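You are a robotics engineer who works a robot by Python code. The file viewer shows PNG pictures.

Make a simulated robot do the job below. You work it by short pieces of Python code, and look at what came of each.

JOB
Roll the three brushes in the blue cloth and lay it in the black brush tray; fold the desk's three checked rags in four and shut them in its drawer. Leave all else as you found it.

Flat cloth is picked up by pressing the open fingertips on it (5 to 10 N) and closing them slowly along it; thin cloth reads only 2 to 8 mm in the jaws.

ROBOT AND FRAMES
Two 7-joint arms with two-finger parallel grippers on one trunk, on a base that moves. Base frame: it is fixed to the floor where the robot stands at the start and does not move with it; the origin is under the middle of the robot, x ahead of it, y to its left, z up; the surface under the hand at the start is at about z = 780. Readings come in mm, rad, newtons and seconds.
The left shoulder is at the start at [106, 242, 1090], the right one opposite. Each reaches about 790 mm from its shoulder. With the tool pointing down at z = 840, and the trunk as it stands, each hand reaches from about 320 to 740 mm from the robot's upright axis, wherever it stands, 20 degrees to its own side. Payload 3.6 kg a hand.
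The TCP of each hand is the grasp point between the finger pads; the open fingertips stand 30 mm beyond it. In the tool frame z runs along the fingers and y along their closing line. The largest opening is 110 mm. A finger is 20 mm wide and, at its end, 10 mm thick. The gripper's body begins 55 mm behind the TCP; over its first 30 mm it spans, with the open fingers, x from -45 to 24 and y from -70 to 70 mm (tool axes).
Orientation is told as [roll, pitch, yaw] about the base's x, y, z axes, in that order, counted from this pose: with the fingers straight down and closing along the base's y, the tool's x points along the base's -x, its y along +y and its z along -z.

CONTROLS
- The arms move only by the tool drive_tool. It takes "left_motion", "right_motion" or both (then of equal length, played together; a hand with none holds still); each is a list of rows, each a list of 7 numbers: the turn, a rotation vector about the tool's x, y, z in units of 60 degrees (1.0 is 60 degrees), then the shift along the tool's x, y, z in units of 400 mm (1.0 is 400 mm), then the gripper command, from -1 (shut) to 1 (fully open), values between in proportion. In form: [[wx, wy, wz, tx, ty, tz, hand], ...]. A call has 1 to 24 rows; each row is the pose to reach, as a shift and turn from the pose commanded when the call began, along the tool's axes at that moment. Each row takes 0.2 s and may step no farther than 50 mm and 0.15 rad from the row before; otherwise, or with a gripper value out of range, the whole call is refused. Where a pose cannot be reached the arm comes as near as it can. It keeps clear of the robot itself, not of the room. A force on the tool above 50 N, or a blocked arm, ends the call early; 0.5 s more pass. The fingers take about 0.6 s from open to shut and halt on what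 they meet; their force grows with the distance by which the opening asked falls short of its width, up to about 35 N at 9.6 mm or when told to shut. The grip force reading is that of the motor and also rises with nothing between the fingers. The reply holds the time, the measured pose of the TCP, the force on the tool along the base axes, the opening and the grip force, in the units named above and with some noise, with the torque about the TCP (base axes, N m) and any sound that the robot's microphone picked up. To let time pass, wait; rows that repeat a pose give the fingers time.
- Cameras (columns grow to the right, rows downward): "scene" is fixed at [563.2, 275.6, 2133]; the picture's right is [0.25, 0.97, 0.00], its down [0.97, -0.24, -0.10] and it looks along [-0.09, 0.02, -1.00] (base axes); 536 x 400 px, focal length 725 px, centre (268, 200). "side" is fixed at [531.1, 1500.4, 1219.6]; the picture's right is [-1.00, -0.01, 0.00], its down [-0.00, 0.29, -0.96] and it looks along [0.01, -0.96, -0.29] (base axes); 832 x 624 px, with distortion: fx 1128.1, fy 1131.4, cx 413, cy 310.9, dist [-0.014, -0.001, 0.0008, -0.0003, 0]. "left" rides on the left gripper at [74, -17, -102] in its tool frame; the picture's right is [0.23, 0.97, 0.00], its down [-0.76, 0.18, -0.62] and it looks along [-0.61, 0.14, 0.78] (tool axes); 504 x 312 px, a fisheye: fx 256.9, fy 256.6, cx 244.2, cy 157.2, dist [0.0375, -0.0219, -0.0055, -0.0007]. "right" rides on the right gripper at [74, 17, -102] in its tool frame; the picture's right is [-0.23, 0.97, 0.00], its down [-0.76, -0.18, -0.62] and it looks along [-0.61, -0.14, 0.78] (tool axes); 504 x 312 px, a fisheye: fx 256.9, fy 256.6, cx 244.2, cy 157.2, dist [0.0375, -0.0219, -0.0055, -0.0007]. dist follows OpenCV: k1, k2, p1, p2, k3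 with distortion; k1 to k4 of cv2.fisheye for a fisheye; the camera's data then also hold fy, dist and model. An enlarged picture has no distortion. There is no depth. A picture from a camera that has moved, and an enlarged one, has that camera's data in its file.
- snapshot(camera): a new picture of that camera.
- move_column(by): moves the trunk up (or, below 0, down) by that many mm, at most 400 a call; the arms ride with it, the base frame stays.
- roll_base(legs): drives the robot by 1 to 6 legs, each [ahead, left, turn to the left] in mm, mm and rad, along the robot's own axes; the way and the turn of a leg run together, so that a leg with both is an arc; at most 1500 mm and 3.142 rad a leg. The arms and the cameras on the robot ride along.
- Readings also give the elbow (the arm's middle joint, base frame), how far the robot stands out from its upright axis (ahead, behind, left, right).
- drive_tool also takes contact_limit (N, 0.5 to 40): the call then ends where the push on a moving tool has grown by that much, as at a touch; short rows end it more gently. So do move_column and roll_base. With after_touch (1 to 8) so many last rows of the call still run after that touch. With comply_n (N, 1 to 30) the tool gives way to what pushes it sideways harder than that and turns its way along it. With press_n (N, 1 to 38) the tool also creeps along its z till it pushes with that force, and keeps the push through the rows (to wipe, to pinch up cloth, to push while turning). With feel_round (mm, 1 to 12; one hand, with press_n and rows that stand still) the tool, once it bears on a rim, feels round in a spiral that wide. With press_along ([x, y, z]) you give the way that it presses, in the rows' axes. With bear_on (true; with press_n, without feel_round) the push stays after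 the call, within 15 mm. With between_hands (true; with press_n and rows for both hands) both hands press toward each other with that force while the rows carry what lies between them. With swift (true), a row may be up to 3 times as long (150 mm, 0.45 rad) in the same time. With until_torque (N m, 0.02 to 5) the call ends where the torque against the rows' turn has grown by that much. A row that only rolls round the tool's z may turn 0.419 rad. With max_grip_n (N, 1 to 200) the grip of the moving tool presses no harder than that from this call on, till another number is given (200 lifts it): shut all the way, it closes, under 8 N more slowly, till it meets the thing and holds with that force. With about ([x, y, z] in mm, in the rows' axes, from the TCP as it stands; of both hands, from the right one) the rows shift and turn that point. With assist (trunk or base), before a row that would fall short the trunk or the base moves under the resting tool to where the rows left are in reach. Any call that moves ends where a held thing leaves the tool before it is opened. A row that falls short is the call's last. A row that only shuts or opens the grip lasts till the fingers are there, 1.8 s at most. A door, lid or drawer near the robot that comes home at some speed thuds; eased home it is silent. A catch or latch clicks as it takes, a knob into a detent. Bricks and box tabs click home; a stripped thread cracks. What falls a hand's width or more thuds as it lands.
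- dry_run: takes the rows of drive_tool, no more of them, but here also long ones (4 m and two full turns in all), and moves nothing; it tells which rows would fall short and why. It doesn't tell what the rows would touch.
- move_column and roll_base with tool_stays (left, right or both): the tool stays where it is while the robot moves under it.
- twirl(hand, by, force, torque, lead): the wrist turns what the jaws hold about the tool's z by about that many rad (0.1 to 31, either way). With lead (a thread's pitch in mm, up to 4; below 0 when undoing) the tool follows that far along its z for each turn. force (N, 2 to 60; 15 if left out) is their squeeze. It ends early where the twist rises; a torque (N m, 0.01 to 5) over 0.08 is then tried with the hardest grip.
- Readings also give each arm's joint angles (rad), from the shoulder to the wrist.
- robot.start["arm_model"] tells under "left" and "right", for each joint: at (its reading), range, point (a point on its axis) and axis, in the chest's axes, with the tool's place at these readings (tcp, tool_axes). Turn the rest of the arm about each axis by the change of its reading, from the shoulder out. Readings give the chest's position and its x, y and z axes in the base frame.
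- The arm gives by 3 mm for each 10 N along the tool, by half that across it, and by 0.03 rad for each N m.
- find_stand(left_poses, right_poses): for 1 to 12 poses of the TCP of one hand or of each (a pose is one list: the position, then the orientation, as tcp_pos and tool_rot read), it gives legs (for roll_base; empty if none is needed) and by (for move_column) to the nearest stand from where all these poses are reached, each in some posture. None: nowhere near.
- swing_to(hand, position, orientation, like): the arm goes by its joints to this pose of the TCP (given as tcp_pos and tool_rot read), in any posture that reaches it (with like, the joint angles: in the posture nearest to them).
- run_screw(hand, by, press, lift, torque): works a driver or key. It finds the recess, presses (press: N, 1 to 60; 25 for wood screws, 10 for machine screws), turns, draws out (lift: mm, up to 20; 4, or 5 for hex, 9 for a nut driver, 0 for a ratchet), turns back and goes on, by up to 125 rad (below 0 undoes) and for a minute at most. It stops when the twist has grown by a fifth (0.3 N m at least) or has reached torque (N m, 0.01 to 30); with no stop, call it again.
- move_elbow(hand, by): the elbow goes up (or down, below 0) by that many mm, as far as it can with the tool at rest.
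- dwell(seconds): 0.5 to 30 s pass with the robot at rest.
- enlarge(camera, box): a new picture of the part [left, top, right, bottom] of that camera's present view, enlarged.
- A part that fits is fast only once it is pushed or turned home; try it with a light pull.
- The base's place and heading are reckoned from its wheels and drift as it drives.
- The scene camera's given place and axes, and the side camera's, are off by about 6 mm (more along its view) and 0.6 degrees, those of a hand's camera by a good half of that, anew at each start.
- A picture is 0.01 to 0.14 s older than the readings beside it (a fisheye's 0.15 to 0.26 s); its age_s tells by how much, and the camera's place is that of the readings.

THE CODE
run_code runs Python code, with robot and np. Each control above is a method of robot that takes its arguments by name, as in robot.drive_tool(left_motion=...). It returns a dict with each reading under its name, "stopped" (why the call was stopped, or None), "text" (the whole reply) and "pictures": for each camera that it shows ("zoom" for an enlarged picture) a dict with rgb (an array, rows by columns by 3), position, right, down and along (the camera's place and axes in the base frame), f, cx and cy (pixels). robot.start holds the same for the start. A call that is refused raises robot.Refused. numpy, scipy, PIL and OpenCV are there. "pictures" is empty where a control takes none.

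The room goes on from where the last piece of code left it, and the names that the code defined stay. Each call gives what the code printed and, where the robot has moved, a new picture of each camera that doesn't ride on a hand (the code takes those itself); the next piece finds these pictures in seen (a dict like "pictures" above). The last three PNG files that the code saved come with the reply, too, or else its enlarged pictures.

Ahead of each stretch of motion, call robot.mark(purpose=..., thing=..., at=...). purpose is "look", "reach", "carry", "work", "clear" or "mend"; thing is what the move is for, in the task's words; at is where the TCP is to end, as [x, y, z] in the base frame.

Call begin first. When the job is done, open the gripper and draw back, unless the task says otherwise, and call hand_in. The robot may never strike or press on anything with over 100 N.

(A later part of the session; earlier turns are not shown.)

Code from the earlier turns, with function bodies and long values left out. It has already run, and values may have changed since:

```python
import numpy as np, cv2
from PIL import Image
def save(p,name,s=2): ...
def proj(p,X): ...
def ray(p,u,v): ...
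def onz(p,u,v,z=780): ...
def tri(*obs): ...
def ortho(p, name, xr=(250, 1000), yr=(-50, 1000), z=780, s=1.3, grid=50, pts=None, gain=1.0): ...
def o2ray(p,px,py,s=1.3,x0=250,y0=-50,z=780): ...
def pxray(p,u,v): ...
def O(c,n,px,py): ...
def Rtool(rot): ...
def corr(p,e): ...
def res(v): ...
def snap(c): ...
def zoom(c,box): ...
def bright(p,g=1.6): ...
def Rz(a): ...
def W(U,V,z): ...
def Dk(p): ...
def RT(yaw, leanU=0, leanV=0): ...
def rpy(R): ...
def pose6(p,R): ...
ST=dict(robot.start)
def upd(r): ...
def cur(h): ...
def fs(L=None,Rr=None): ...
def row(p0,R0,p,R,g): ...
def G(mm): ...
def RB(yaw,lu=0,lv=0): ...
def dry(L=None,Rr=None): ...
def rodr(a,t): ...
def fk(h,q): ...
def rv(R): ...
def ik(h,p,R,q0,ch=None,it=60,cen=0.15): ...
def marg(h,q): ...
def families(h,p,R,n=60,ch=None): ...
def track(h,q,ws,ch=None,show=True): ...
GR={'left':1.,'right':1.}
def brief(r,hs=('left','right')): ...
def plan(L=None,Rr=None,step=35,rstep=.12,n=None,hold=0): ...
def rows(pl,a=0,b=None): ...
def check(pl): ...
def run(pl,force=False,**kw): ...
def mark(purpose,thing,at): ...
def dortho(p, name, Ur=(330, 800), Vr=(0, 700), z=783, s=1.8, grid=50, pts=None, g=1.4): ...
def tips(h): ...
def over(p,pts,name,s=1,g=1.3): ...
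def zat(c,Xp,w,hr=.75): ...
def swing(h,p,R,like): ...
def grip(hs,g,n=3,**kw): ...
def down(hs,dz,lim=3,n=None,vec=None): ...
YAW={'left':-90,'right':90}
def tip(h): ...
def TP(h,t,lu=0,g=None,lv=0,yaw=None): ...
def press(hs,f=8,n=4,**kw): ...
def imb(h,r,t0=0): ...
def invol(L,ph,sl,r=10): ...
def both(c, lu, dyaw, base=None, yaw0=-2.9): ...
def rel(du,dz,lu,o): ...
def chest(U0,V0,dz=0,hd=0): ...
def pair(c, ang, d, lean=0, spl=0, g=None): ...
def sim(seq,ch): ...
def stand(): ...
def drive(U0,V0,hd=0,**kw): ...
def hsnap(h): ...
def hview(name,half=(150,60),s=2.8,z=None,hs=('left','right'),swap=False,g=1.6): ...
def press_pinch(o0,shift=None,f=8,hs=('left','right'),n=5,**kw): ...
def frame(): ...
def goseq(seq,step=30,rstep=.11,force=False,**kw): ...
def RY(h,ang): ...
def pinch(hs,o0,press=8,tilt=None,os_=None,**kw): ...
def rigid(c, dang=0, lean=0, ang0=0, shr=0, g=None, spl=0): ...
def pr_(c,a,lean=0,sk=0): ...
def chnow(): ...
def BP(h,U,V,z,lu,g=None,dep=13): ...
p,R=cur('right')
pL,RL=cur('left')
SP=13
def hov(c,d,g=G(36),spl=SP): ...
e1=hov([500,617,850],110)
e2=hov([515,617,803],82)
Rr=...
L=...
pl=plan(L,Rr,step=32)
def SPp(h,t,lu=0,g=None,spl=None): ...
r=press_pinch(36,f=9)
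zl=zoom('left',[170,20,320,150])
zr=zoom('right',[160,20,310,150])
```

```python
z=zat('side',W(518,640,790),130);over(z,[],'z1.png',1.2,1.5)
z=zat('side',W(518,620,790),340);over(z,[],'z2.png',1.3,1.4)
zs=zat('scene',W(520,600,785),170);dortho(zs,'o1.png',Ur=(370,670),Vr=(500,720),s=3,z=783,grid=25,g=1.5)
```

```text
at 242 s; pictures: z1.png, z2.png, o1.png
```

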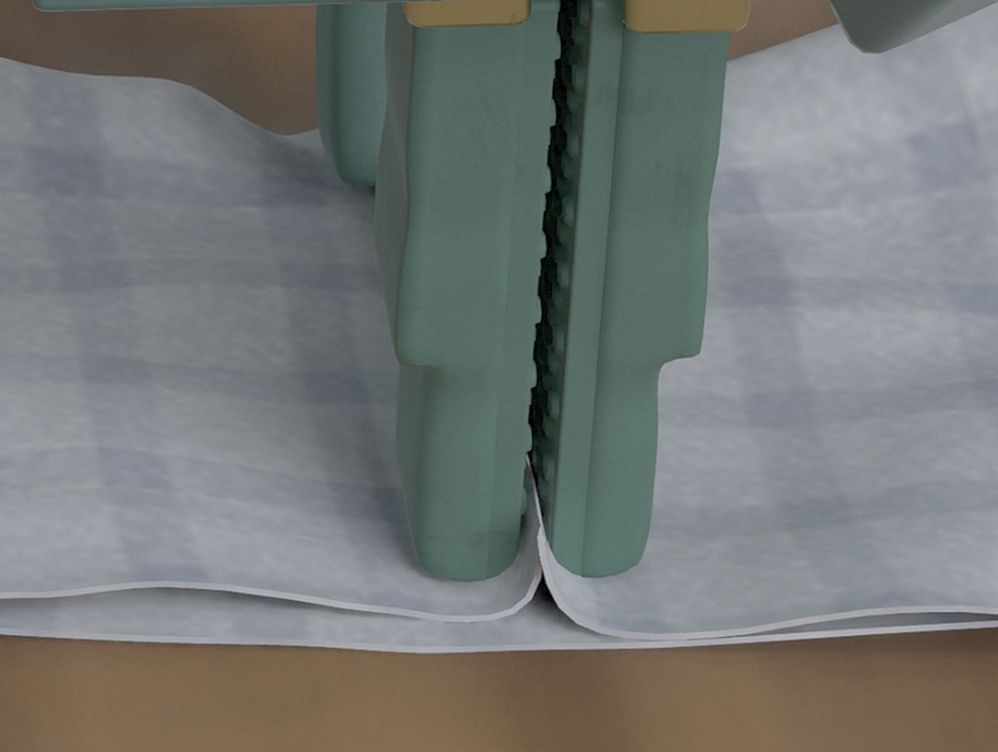

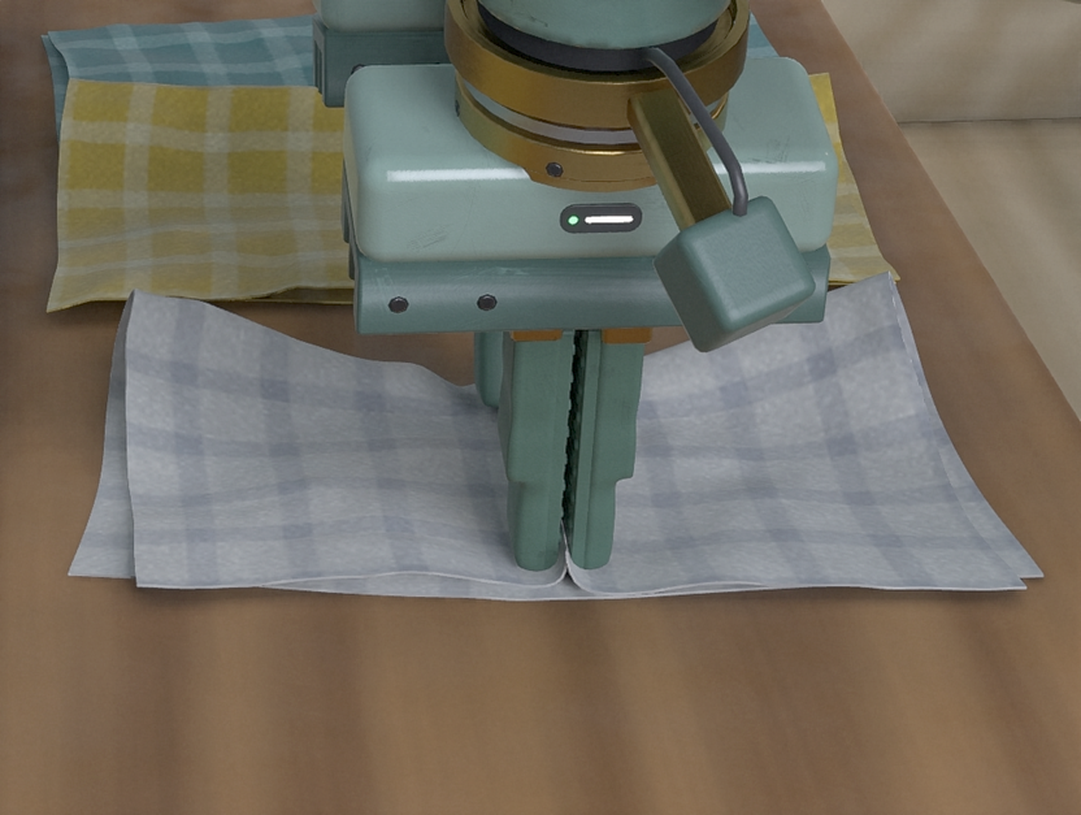

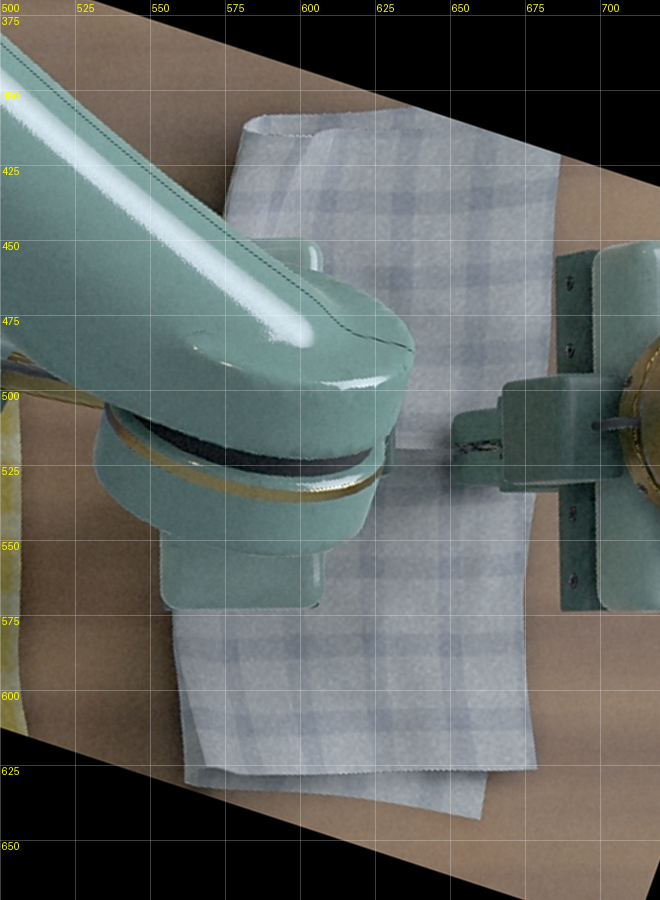

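```python
mark('mend','white rag',W(513,672,818))
pL,RL=cur('left');pR,RR=cur('right')
pl={'left':[(pL+W(0,0,3),RL,-1.),(pL+W(0,-2,6),RL,-1.),(pL+W(0,-5,6),RL,-1.),(pL+W(0,-7,6),RL,-1.)],'right':[(pR+W(0,0,3),RR,-1.),(pR+W(0,-2,6),RR,-1.),(pR+W(0,-5,7),RR,-1.),(pR+W(0,-7,8),RR,-1.)]}
r=run(pl)
pL,RL=cur('left')
r=run({'left':[(pL+W(0,0,2),RL,G(20)),(pL+W(0,2,4),RL,G(36)),(pL+W(0,8,5),RL,G(36)),(pL+W(0,15,5),RL,G(36))]})
print({h:tip(h).round(1) for h in YAW})
zl=zoom('left',[170,20,320,150]);over(zl,[],'z2.png',1.3,1.6)
z=zat('side',W(518,640,790),160);over(z,[],'z1.png',1.2,1.5)
hview('o1.png',half=(150,75),s=3.0,z=783)
```

```text
t=242.6 stopped=None
  left UVz=[512.8 652.9 815.7] rot=[ -0.3 -13.2 -86.3] F=[0.4, -0.9, 0.2] open=1.8 gf=35.2 q=[ 1.66  0.23 -1.56  1.12  2.04 -1.55 -0.24]
  right UVz=[517.9 564.  817.2] rot=[ -0.1 -13.2  93.6] F=[-0.3, 1.2, -0.3] open=1.8 gf=35.0 q=[ 1.63  0.27 -1.5   1.13  2.02 -1.6  -0.26]
  left joints allow a turn about the tool's z of: [2.793, -3.665]
  right joints allow a turn about the tool's z of: [3.665, -2.793]
t=243.8 stopped=None
  left UVz=[512.5 668.2 820.6] rot=[ -0.2 -13.2 -86.3] F=[-0.3, -0.4, 0.1] open=36.0 gf=0.0 q=[ 1.66  0.27 -1.55  1.16  2.05 -1.56 -0.24]
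  left joints allow a turn about the tool's z of: [2.793, -3.665]
{'left': array([512.4, 661.3, 791.4]), 'right': array([518. , 570.6, 787.6])}
at 244 s; pictures: scene, side, z2.png, z1.png, o1.png
```

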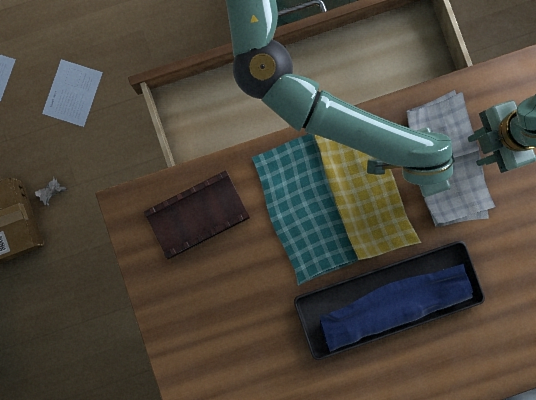

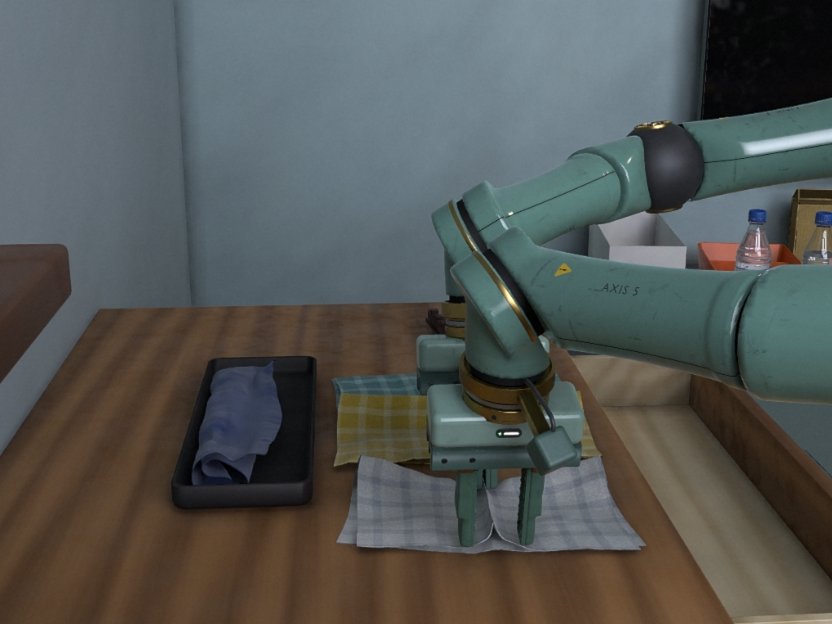

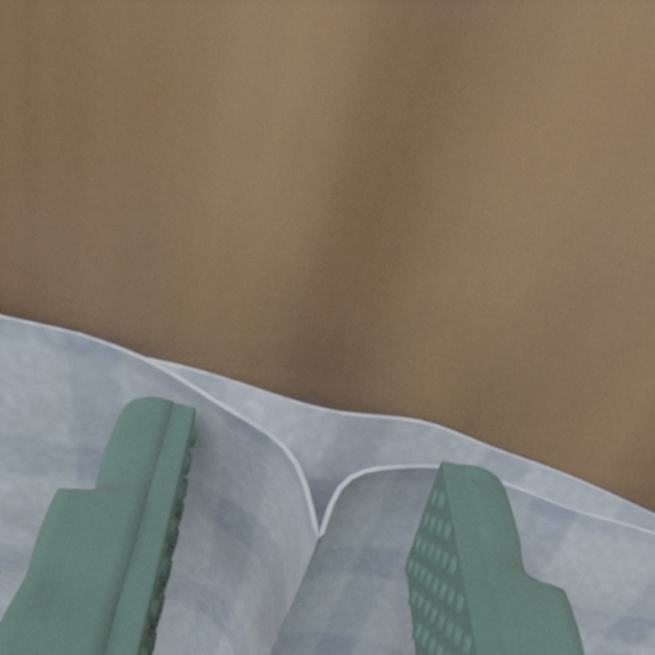

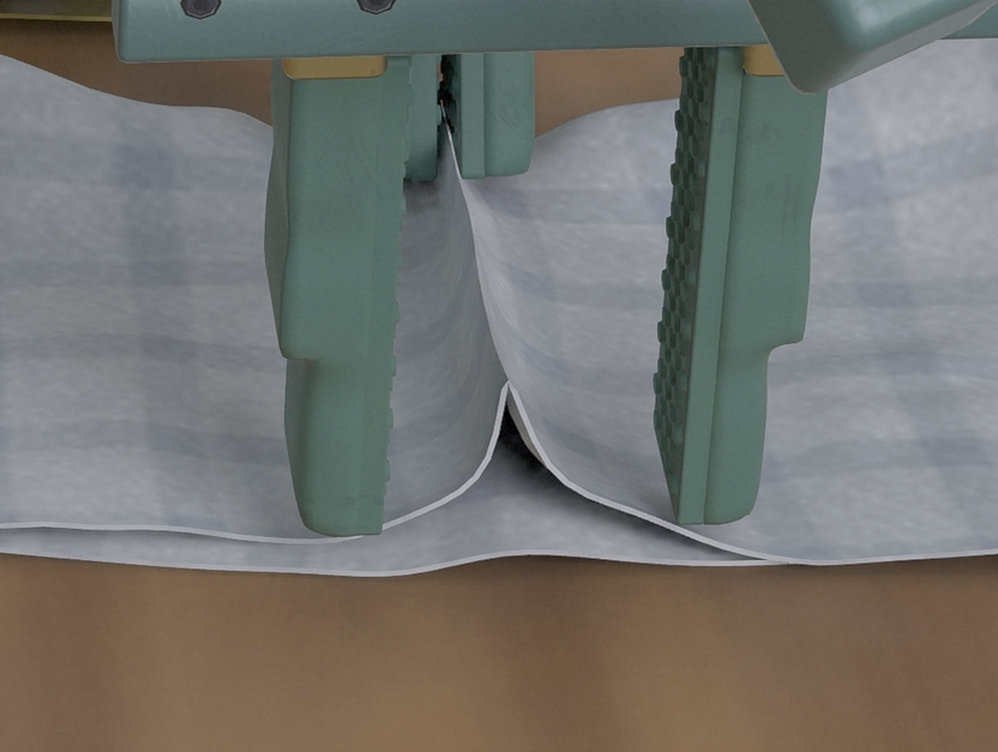

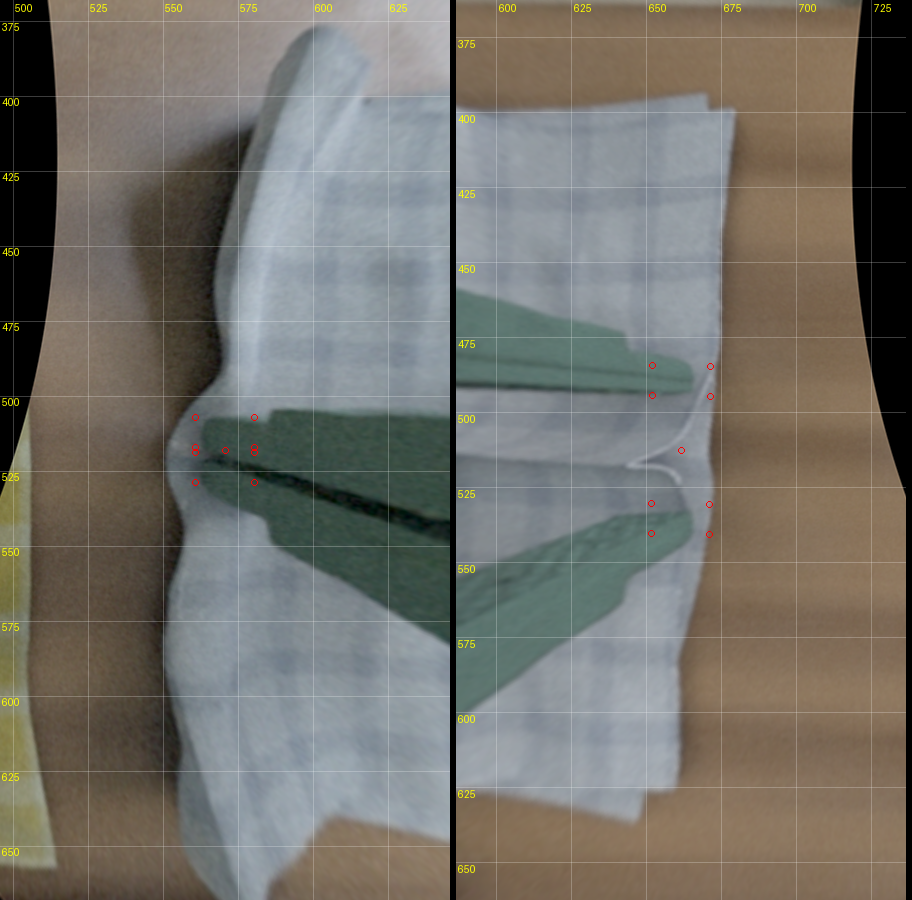

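```python
tL,tR=tip('left'),tip('right')
mark('mend','white rag',W(518,565,842))
r=run(plan([SPp('left',tL+[2,1,6],g=G(56))],[SPp('right',tR+[0,2,24],spl=15)],step=6))
print({h:tip(h).round(1) for h in YAW})
z=zat('side',W(518,640,790),160);over(z,[],'z1.png',1.2,1.5)
z=zat('side',W(518,620,790),340);over(z,[],'z2.png',1.2,1.4)
hview('o1.png',half=(150,75),s=3.0,z=783)
```

```text
t=245.6 stopped=None
  left UVz=[514.4 669.  826.2] rot=[ -0.4 -12.9 -85.9] F=[-0.2, -0.2, 0.0] open=56.9 gf=0.1 q=[ 1.68  0.27 -1.55  1.15  2.06 -1.58 -0.24]
  right UVz=[518.1 564.5 840.3] rot=[  0.  -14.9  93.9] F=[-0.3, 0.0, -0.3] open=1.8 gf=35.2 q=[ 1.66  0.29 -1.47  1.15  2.06 -1.62 -0.25]
  left joints allow a turn about the tool's z of: [2.793, -3.665]
  right joints allow a turn about the tool's z of: [3.665, -2.793]
{'left': array([514.2, 662.3, 797. ]), 'right': array([518.1, 572.2, 811.3])}
at 246 s; pictures: scene, side, z1.png, z2.png, o1.png
```

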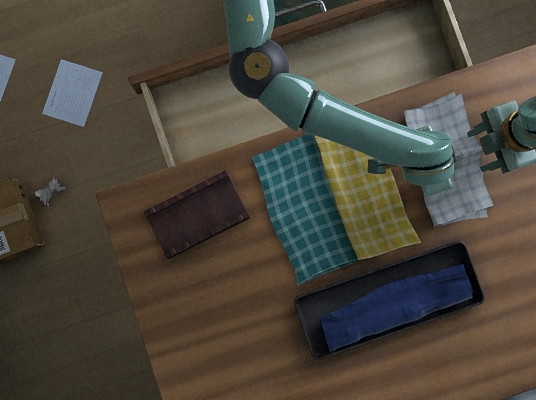

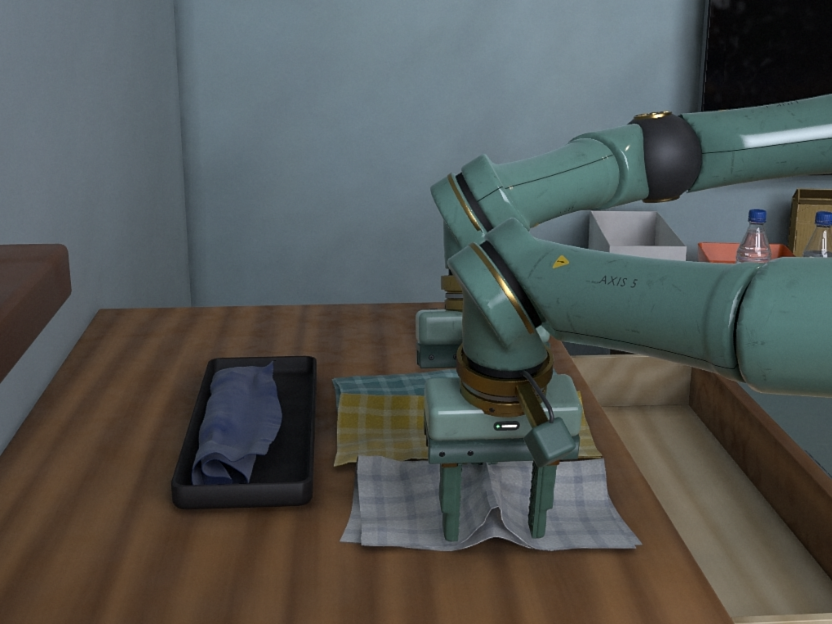

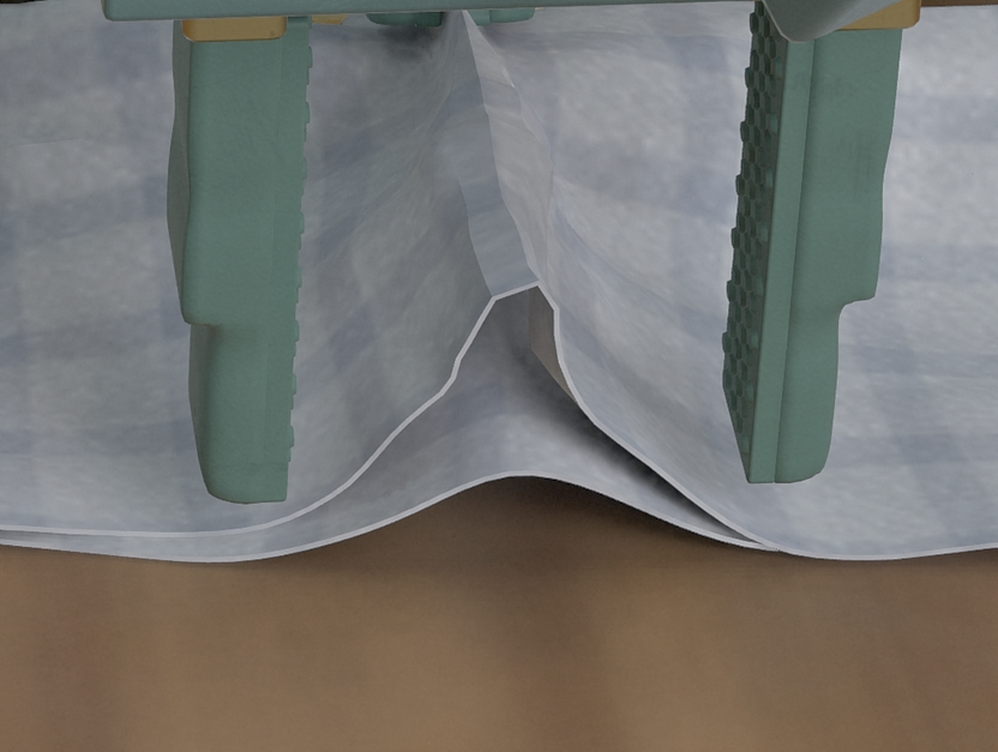

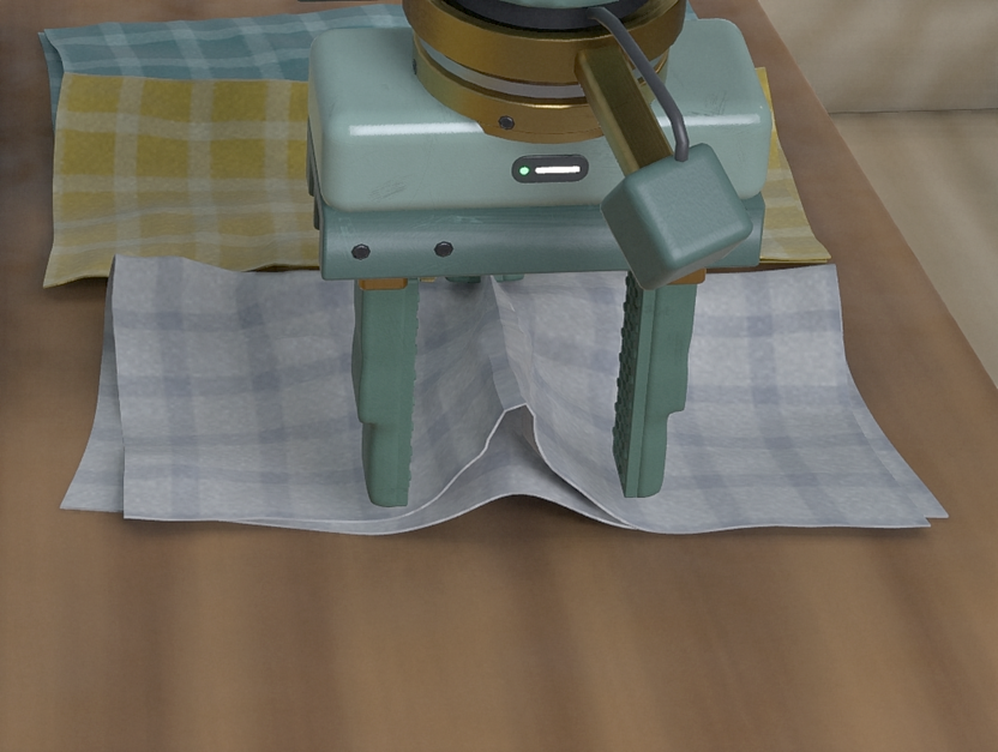

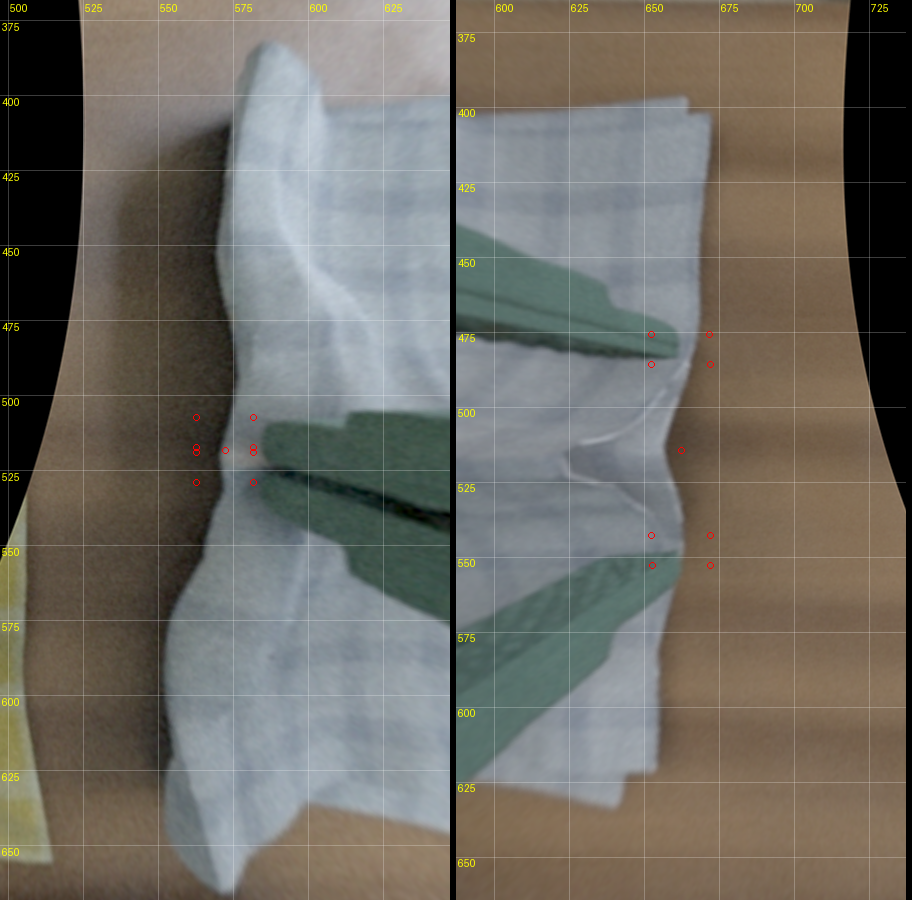

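```python
import inspect
print(tip('left'),tip('right'),GR)
z=zat('side',W(515,650,800),260)
hsnap('left')
```

```text
[514.206 662.269 796.957] [518.091 572.181 811.308] {'left': 0.018181818181818077, 'right': -1.0}
at 246 s; pictures: 348_zoom.png
```

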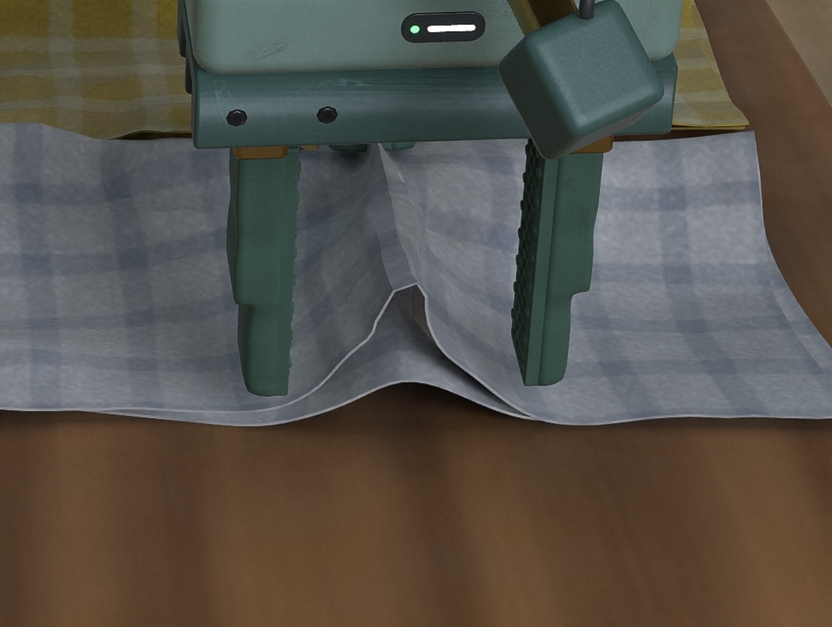

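```python
tr=np.array([518,568,838.]);tl=np.array([515,650,795.])
mark('work','white checked rag',W(*tr))
seq=[dict(left=SPp('left',tl,0,G(58),13),right=SPp('right',tr,0,-1,15))]
r=goseq(seq,step=8)
print(tip('left'),tip('right'))
z=zat('side',W(515,650,810),260)
z=zat('scene',W(515,620,790),170)
p=hsnap('left');Image.fromarray(p['rgb']).resize((1008,624),Image.LANCZOS).save('l.png')
```

```text
rows 5
t=247.0 stopped=None
  left UVz=[515.5 657.3 824.2] rot=[  0.1 -13.1 -86. ] F=[-0.1, -0.2, 0.1] open=56.9 gf=0.0 q=[ 1.67  0.24 -1.55  1.13  2.05 -1.57 -0.23]
  right UVz=[518.  560.7 867.2] rot=[  0. -15.  94.] F=[-0.6, 0.0, -0.8] open=1.8 gf=35.0 q=[ 1.7   0.3  -1.46  1.18  2.11 -1.68 -0.22]
  left joints allow a turn about the tool's z of: [2.793, -3.665]
  right joints allow a turn about the tool's z of: [3.665, -2.967]
[515.569 650.48  794.976] [518.025 568.435 838.224]
at 247 s; pictures: scene, side, l.png
```

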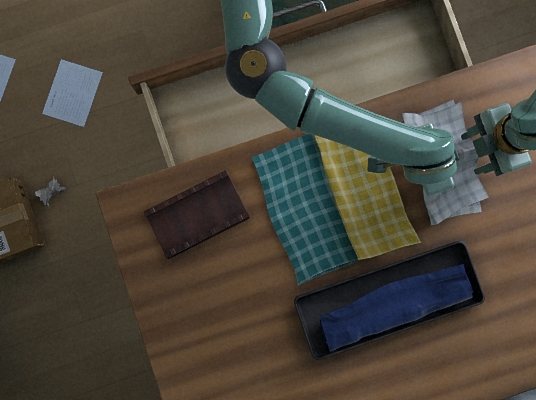

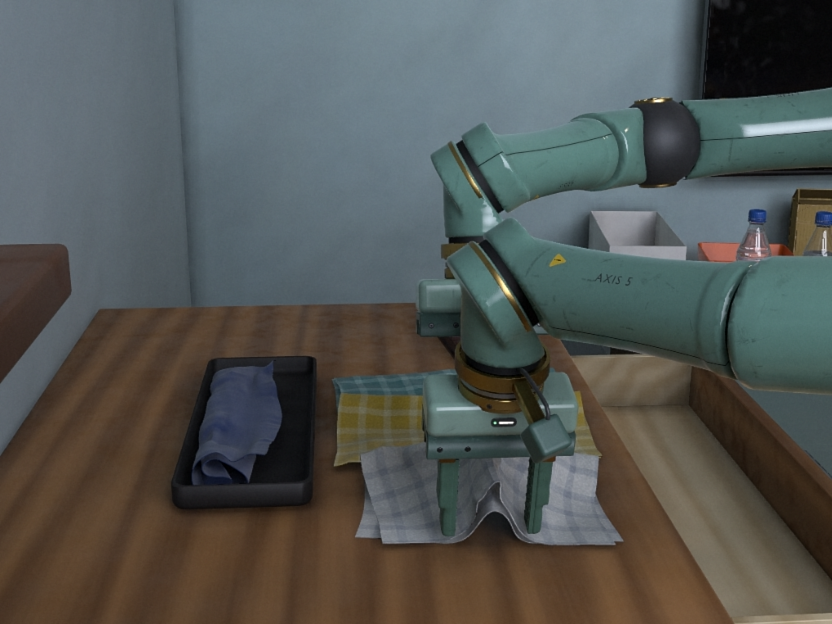

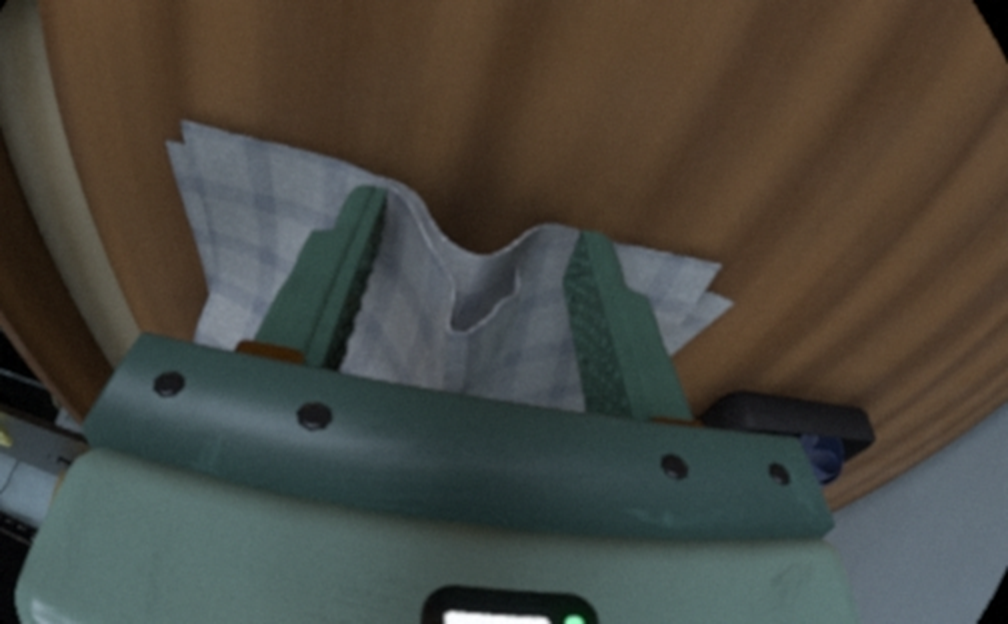

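```python
z=zat('side',W(515,650,805),200)
pts=[W(515,655,zz) for zz in (783,793,803,813,823,833)]+list(tips('left'))
over(z,pts,'a.png',1,1.3)
z2=zat('scene',W(515,620,790),150)
Image.fromarray(z2['rgb']).save('b.png')
hview('c.png',half=(130,80),s=3,hs=('left',))
```

```text
at 247 s; pictures: a.png, b.png, c.png
```

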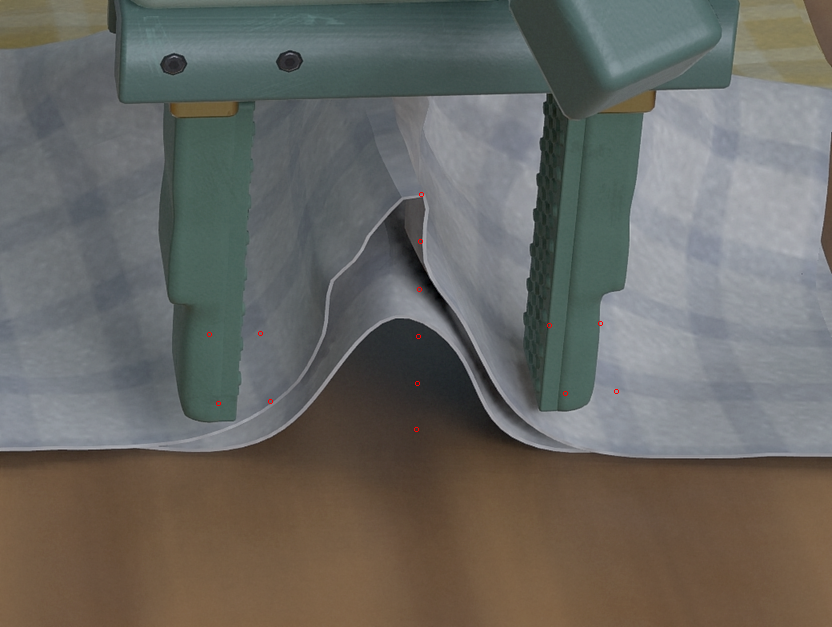

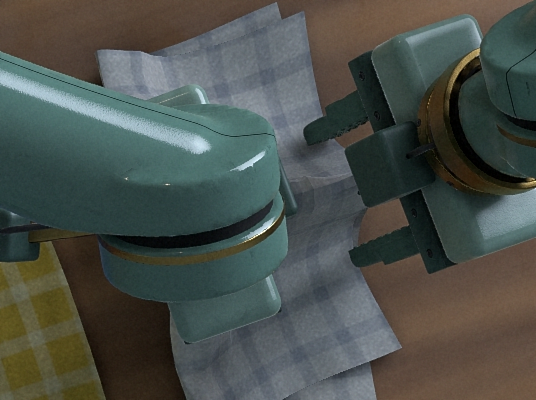

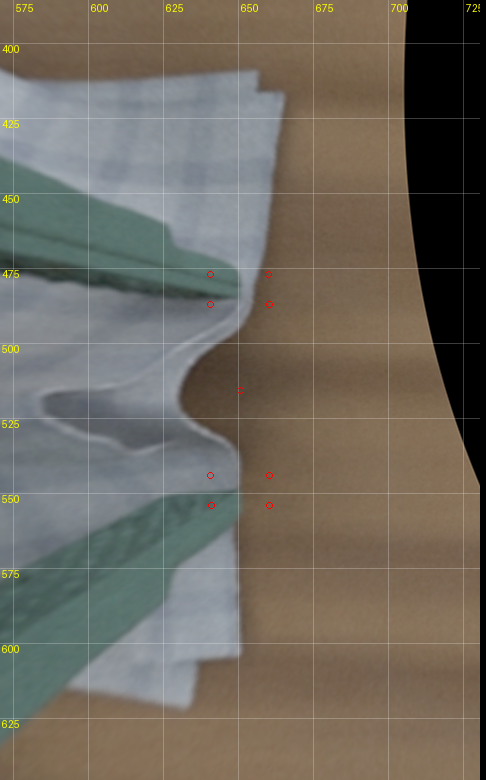

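```python
tl=np.array([514.5,638,788.5])
mark('reach','white checked rag',W(*tl))
pl=plan([SPp('left',tl,0,G(56),13)],step=6)
last=pl['left'][-1]
pl['left']+=[(last[0],last[1],G(o)) for o in (46,36,26,16,6,0,0)]
r=run(pl)
print(tip('left'),tip('right'))
z=zat('side',W(515,650,810),240)
Image.fromarray(z['rgb']).save('a.png')
p=hsnap('left');Image.fromarray(p['rgb']).resize((1008,624),Image.LANCZOS).save('l.png')
```

```text
t=250.8 stopped=None
  left UVz=[514.1 644.1 817.8] rot=[  0.3 -12.8 -86.1] F=[0.0, -0.6, 0.4] open=2.9 gf=34.8 q=[ 1.66  0.2  -1.55  1.1   2.03 -1.56 -0.22]
  left_mean force: [0.0, -0.32, 0.05]
  right_mean force: [-0.5, -0.01, -0.6]
  left joints allow a turn about the tool's z of: [2.793, -3.665]
[514.249 637.49  788.543] [518.018 568.335 837.924]
at 251 s; pictures: scene, side, a.png, l.png
```

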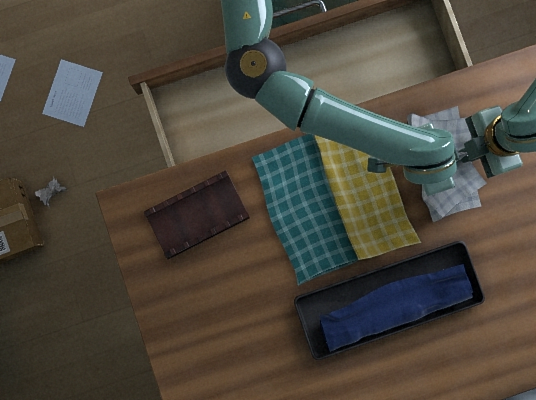

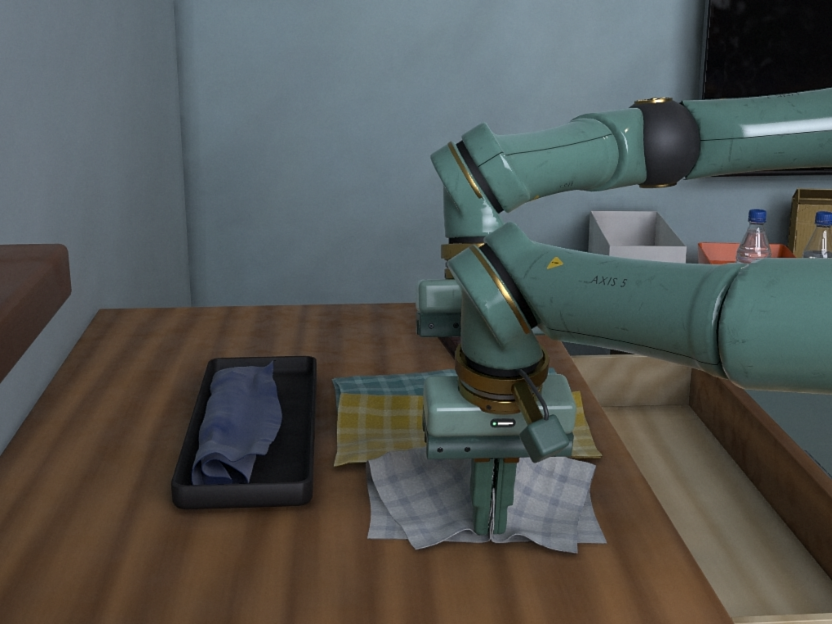

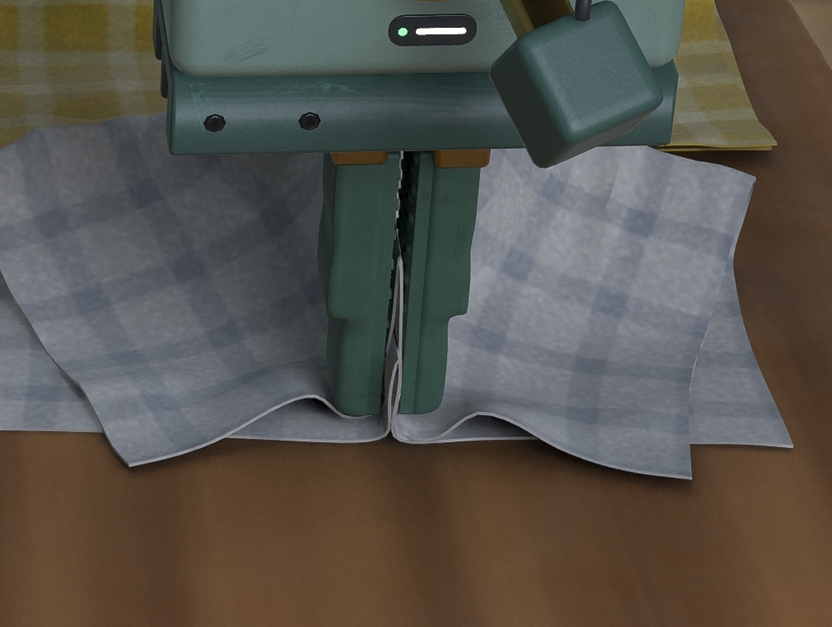

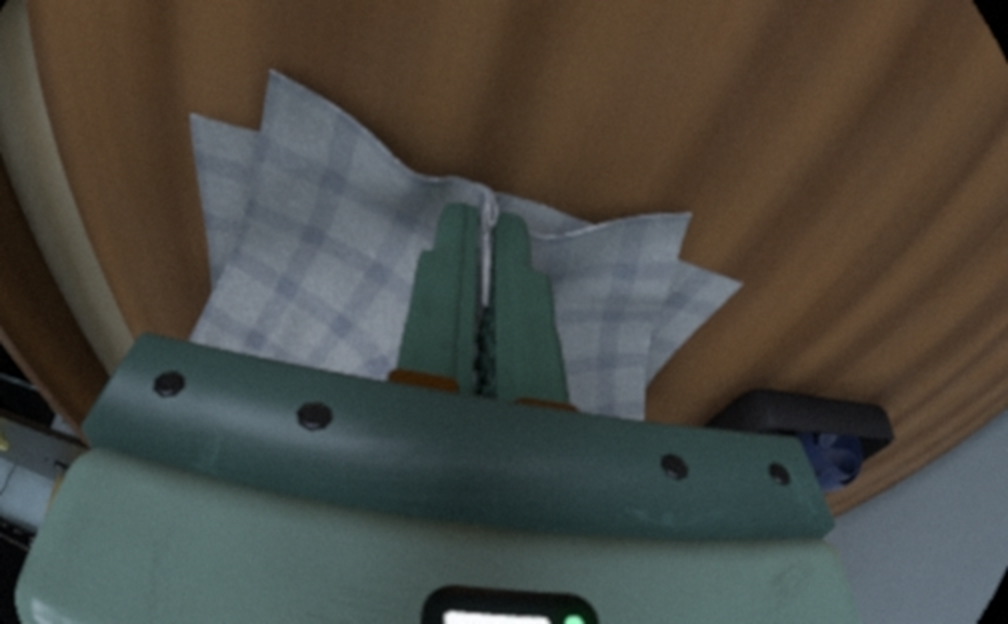

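```python
p=hsnap('right');Image.fromarray(p['rgb']).resize((1008,624),Image.LANCZOS).save('r.png')
z=zoom('right',[150,40,350,190]);im=z['rgb'].astype(float);im=(255*(im/255)**.7).astype(np.uint8);Image.fromarray(im).save('a.png')
z2=zat('scene',W(515,620,790),150)
Image.fromarray(z2['rgb']).save('b.png')
```

```text
at 251 s; pictures: r.png, a.png, b.png
```

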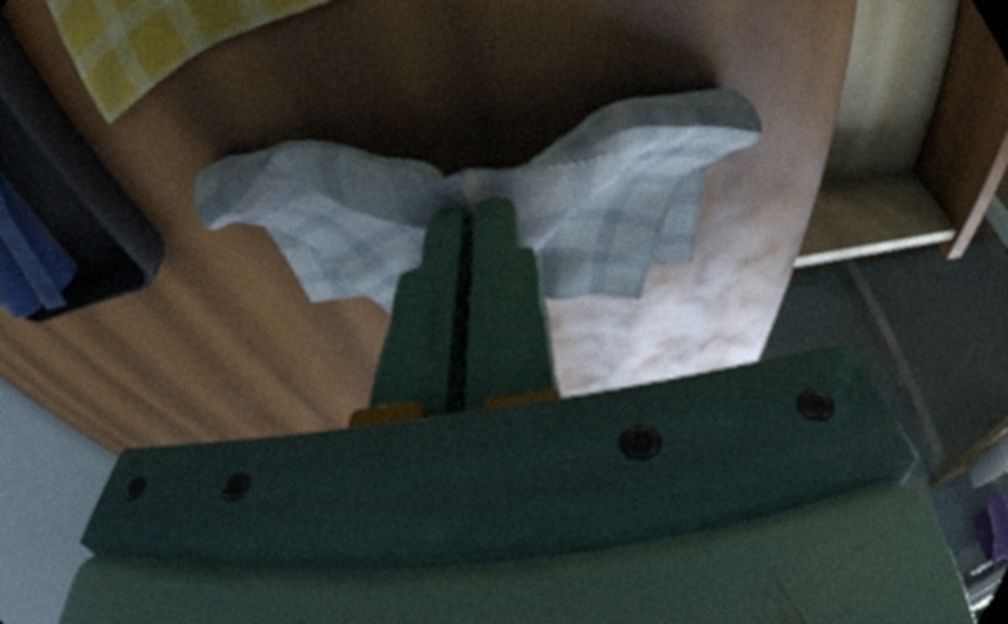

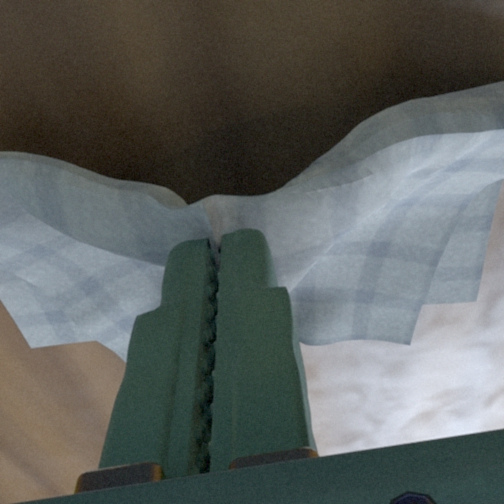

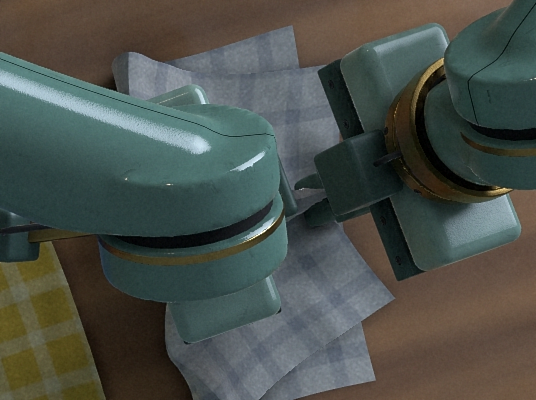

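```python
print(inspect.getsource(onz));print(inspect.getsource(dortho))
for nm,uv in dict(mid=(235,85),nearend=(379,62),farend=(99,95),nearfoot=(345,46),farfoot=(150,71)).items():
    print(nm,[Dk(onz(p,uv,zz)).round(0) if True else 0 for zz in (785,800,815,830)])
dortho(p,'a.png',Ur=(390,650),Vr=(500,700),z=790,s=3,grid=25,g=1.6)
dortho(z2,'b.png',Ur=(390,650),Vr=(500,700),z=785,s=3,grid=25,g=1.3)
```

```text
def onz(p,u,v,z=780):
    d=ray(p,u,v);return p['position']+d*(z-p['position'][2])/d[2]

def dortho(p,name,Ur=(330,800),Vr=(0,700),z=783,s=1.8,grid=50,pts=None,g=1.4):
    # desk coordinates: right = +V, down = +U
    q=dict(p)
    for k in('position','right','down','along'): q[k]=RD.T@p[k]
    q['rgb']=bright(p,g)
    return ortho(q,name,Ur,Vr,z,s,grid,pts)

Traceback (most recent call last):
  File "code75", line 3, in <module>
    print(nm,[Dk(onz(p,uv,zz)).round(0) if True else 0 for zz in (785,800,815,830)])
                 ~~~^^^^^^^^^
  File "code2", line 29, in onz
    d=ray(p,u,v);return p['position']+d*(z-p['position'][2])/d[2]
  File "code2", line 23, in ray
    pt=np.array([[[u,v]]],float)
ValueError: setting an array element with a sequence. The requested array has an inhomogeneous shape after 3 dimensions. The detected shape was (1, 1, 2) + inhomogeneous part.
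at 251 s; pictures: none, as the robot has not moved
```

```python
for nm,uv in dict(mid=(235,85),nearend=(379,62),farend=(99,95),nearfoot=(345,46),farfoot=(150,71)).items():
    print(nm,[Dk(onz(p,uv[0],uv[1],zz)).round(0) for zz in (785,800,815,830)])
print('cam',Dk(p['position']))
dortho(p,'a.png',Ur=(390,650),Vr=(500,700),z=790,s=3,grid=25,g=1.6)
dortho(z2,'b.png',Ur=(390,650),Vr=(500,700),z=785,s=3,grid=25,g=1.3)
```

```text
mid [array([523., 585., 785.]), array([521., 574., 800.]), array([519., 563., 815.]), array([517., 551., 830.])]
nearend [array([403., 587., 785.]), array([412., 575., 800.]), array([421., 564., 815.]), array([430., 552., 830.])]
farend [array([634., 559., 785.]), array([622., 550., 800.]), array([609., 541., 815.]), array([597., 532., 830.])]
nearfoot [array([435., 567., 785.]), array([441., 558., 800.]), array([447., 548., 815.]), array([453., 538., 830.])]
farfoot [array([581., 553., 785.]), array([573., 545., 800.]), array([566., 536., 815.]), array([558., 528., 830.])]
cam [500.845 462.907 946.7  ]
at 251 s; pictures: a.png, b.png
```

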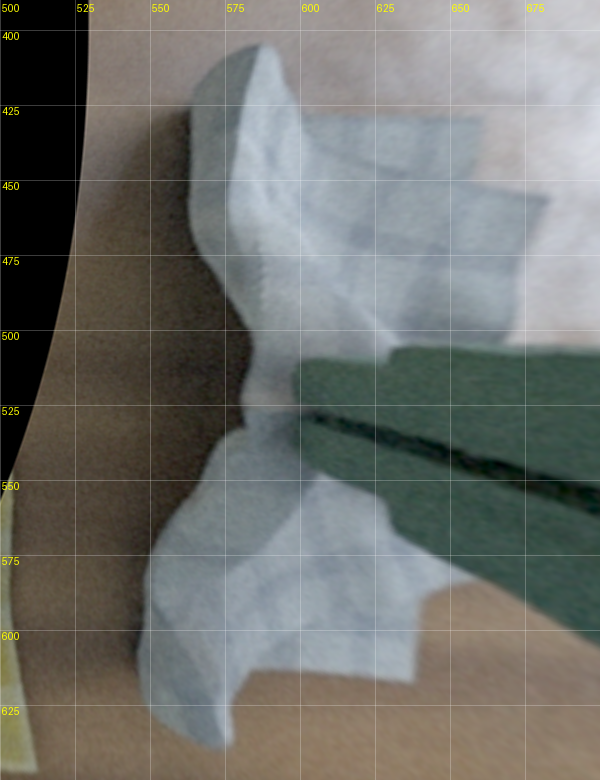

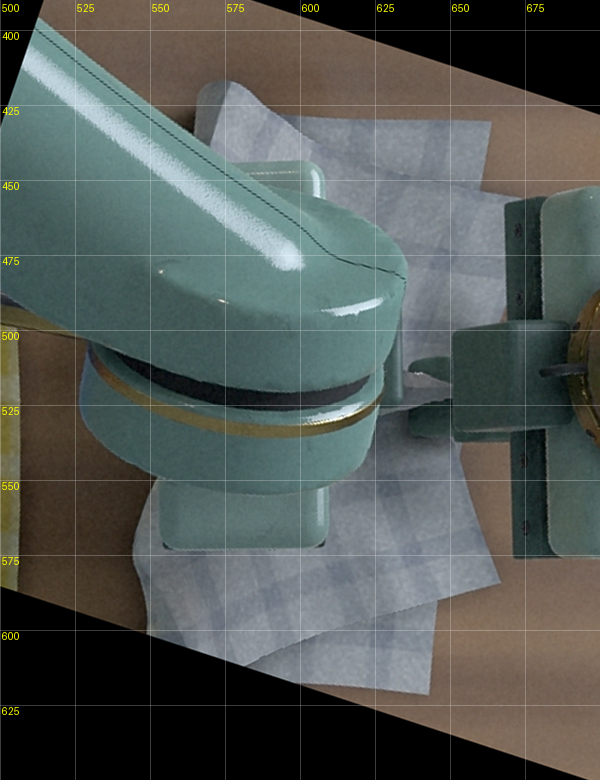

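```python
tr=np.array([520,560,815.])
mark('mend','white checked rag',W(520,560,790))
pl=plan(None,[SPp('right',[518,566,834],0,G(40),15),SPp('right',tr,0,G(76),14)],step=6)
r=run(pl)
print(tip('left'),tip('right'))
p=hsnap('right');Image.fromarray(bright(p,1.4)).resize((1008,624),Image.LANCZOS).save('r.png')
dortho(p,'a.png',Ur=(390,650),Vr=(500,700),z=790,s=3,grid=25,g=1.6)
z=zat('side',W(515,620,810),280)
Image.fromarray(z['rgb']).save('b.png')
```

```text
t=252.3 stopped=None
  right UVz=[520.2 552.9 844.4] rot=[  0.3 -14.2  93.9] F=[-0.3, 0.2, 0.0] open=76.3 gf=0.1 q=[ 1.66  0.3  -1.46  1.15  2.08 -1.66 -0.25]
  right joints allow a turn about the tool's z of: [3.665, -2.793]
[514.249 637.49  788.443] [520.059 560.262 815.318]
at 252 s; pictures: scene, side, r.png, a.png, b.png
```

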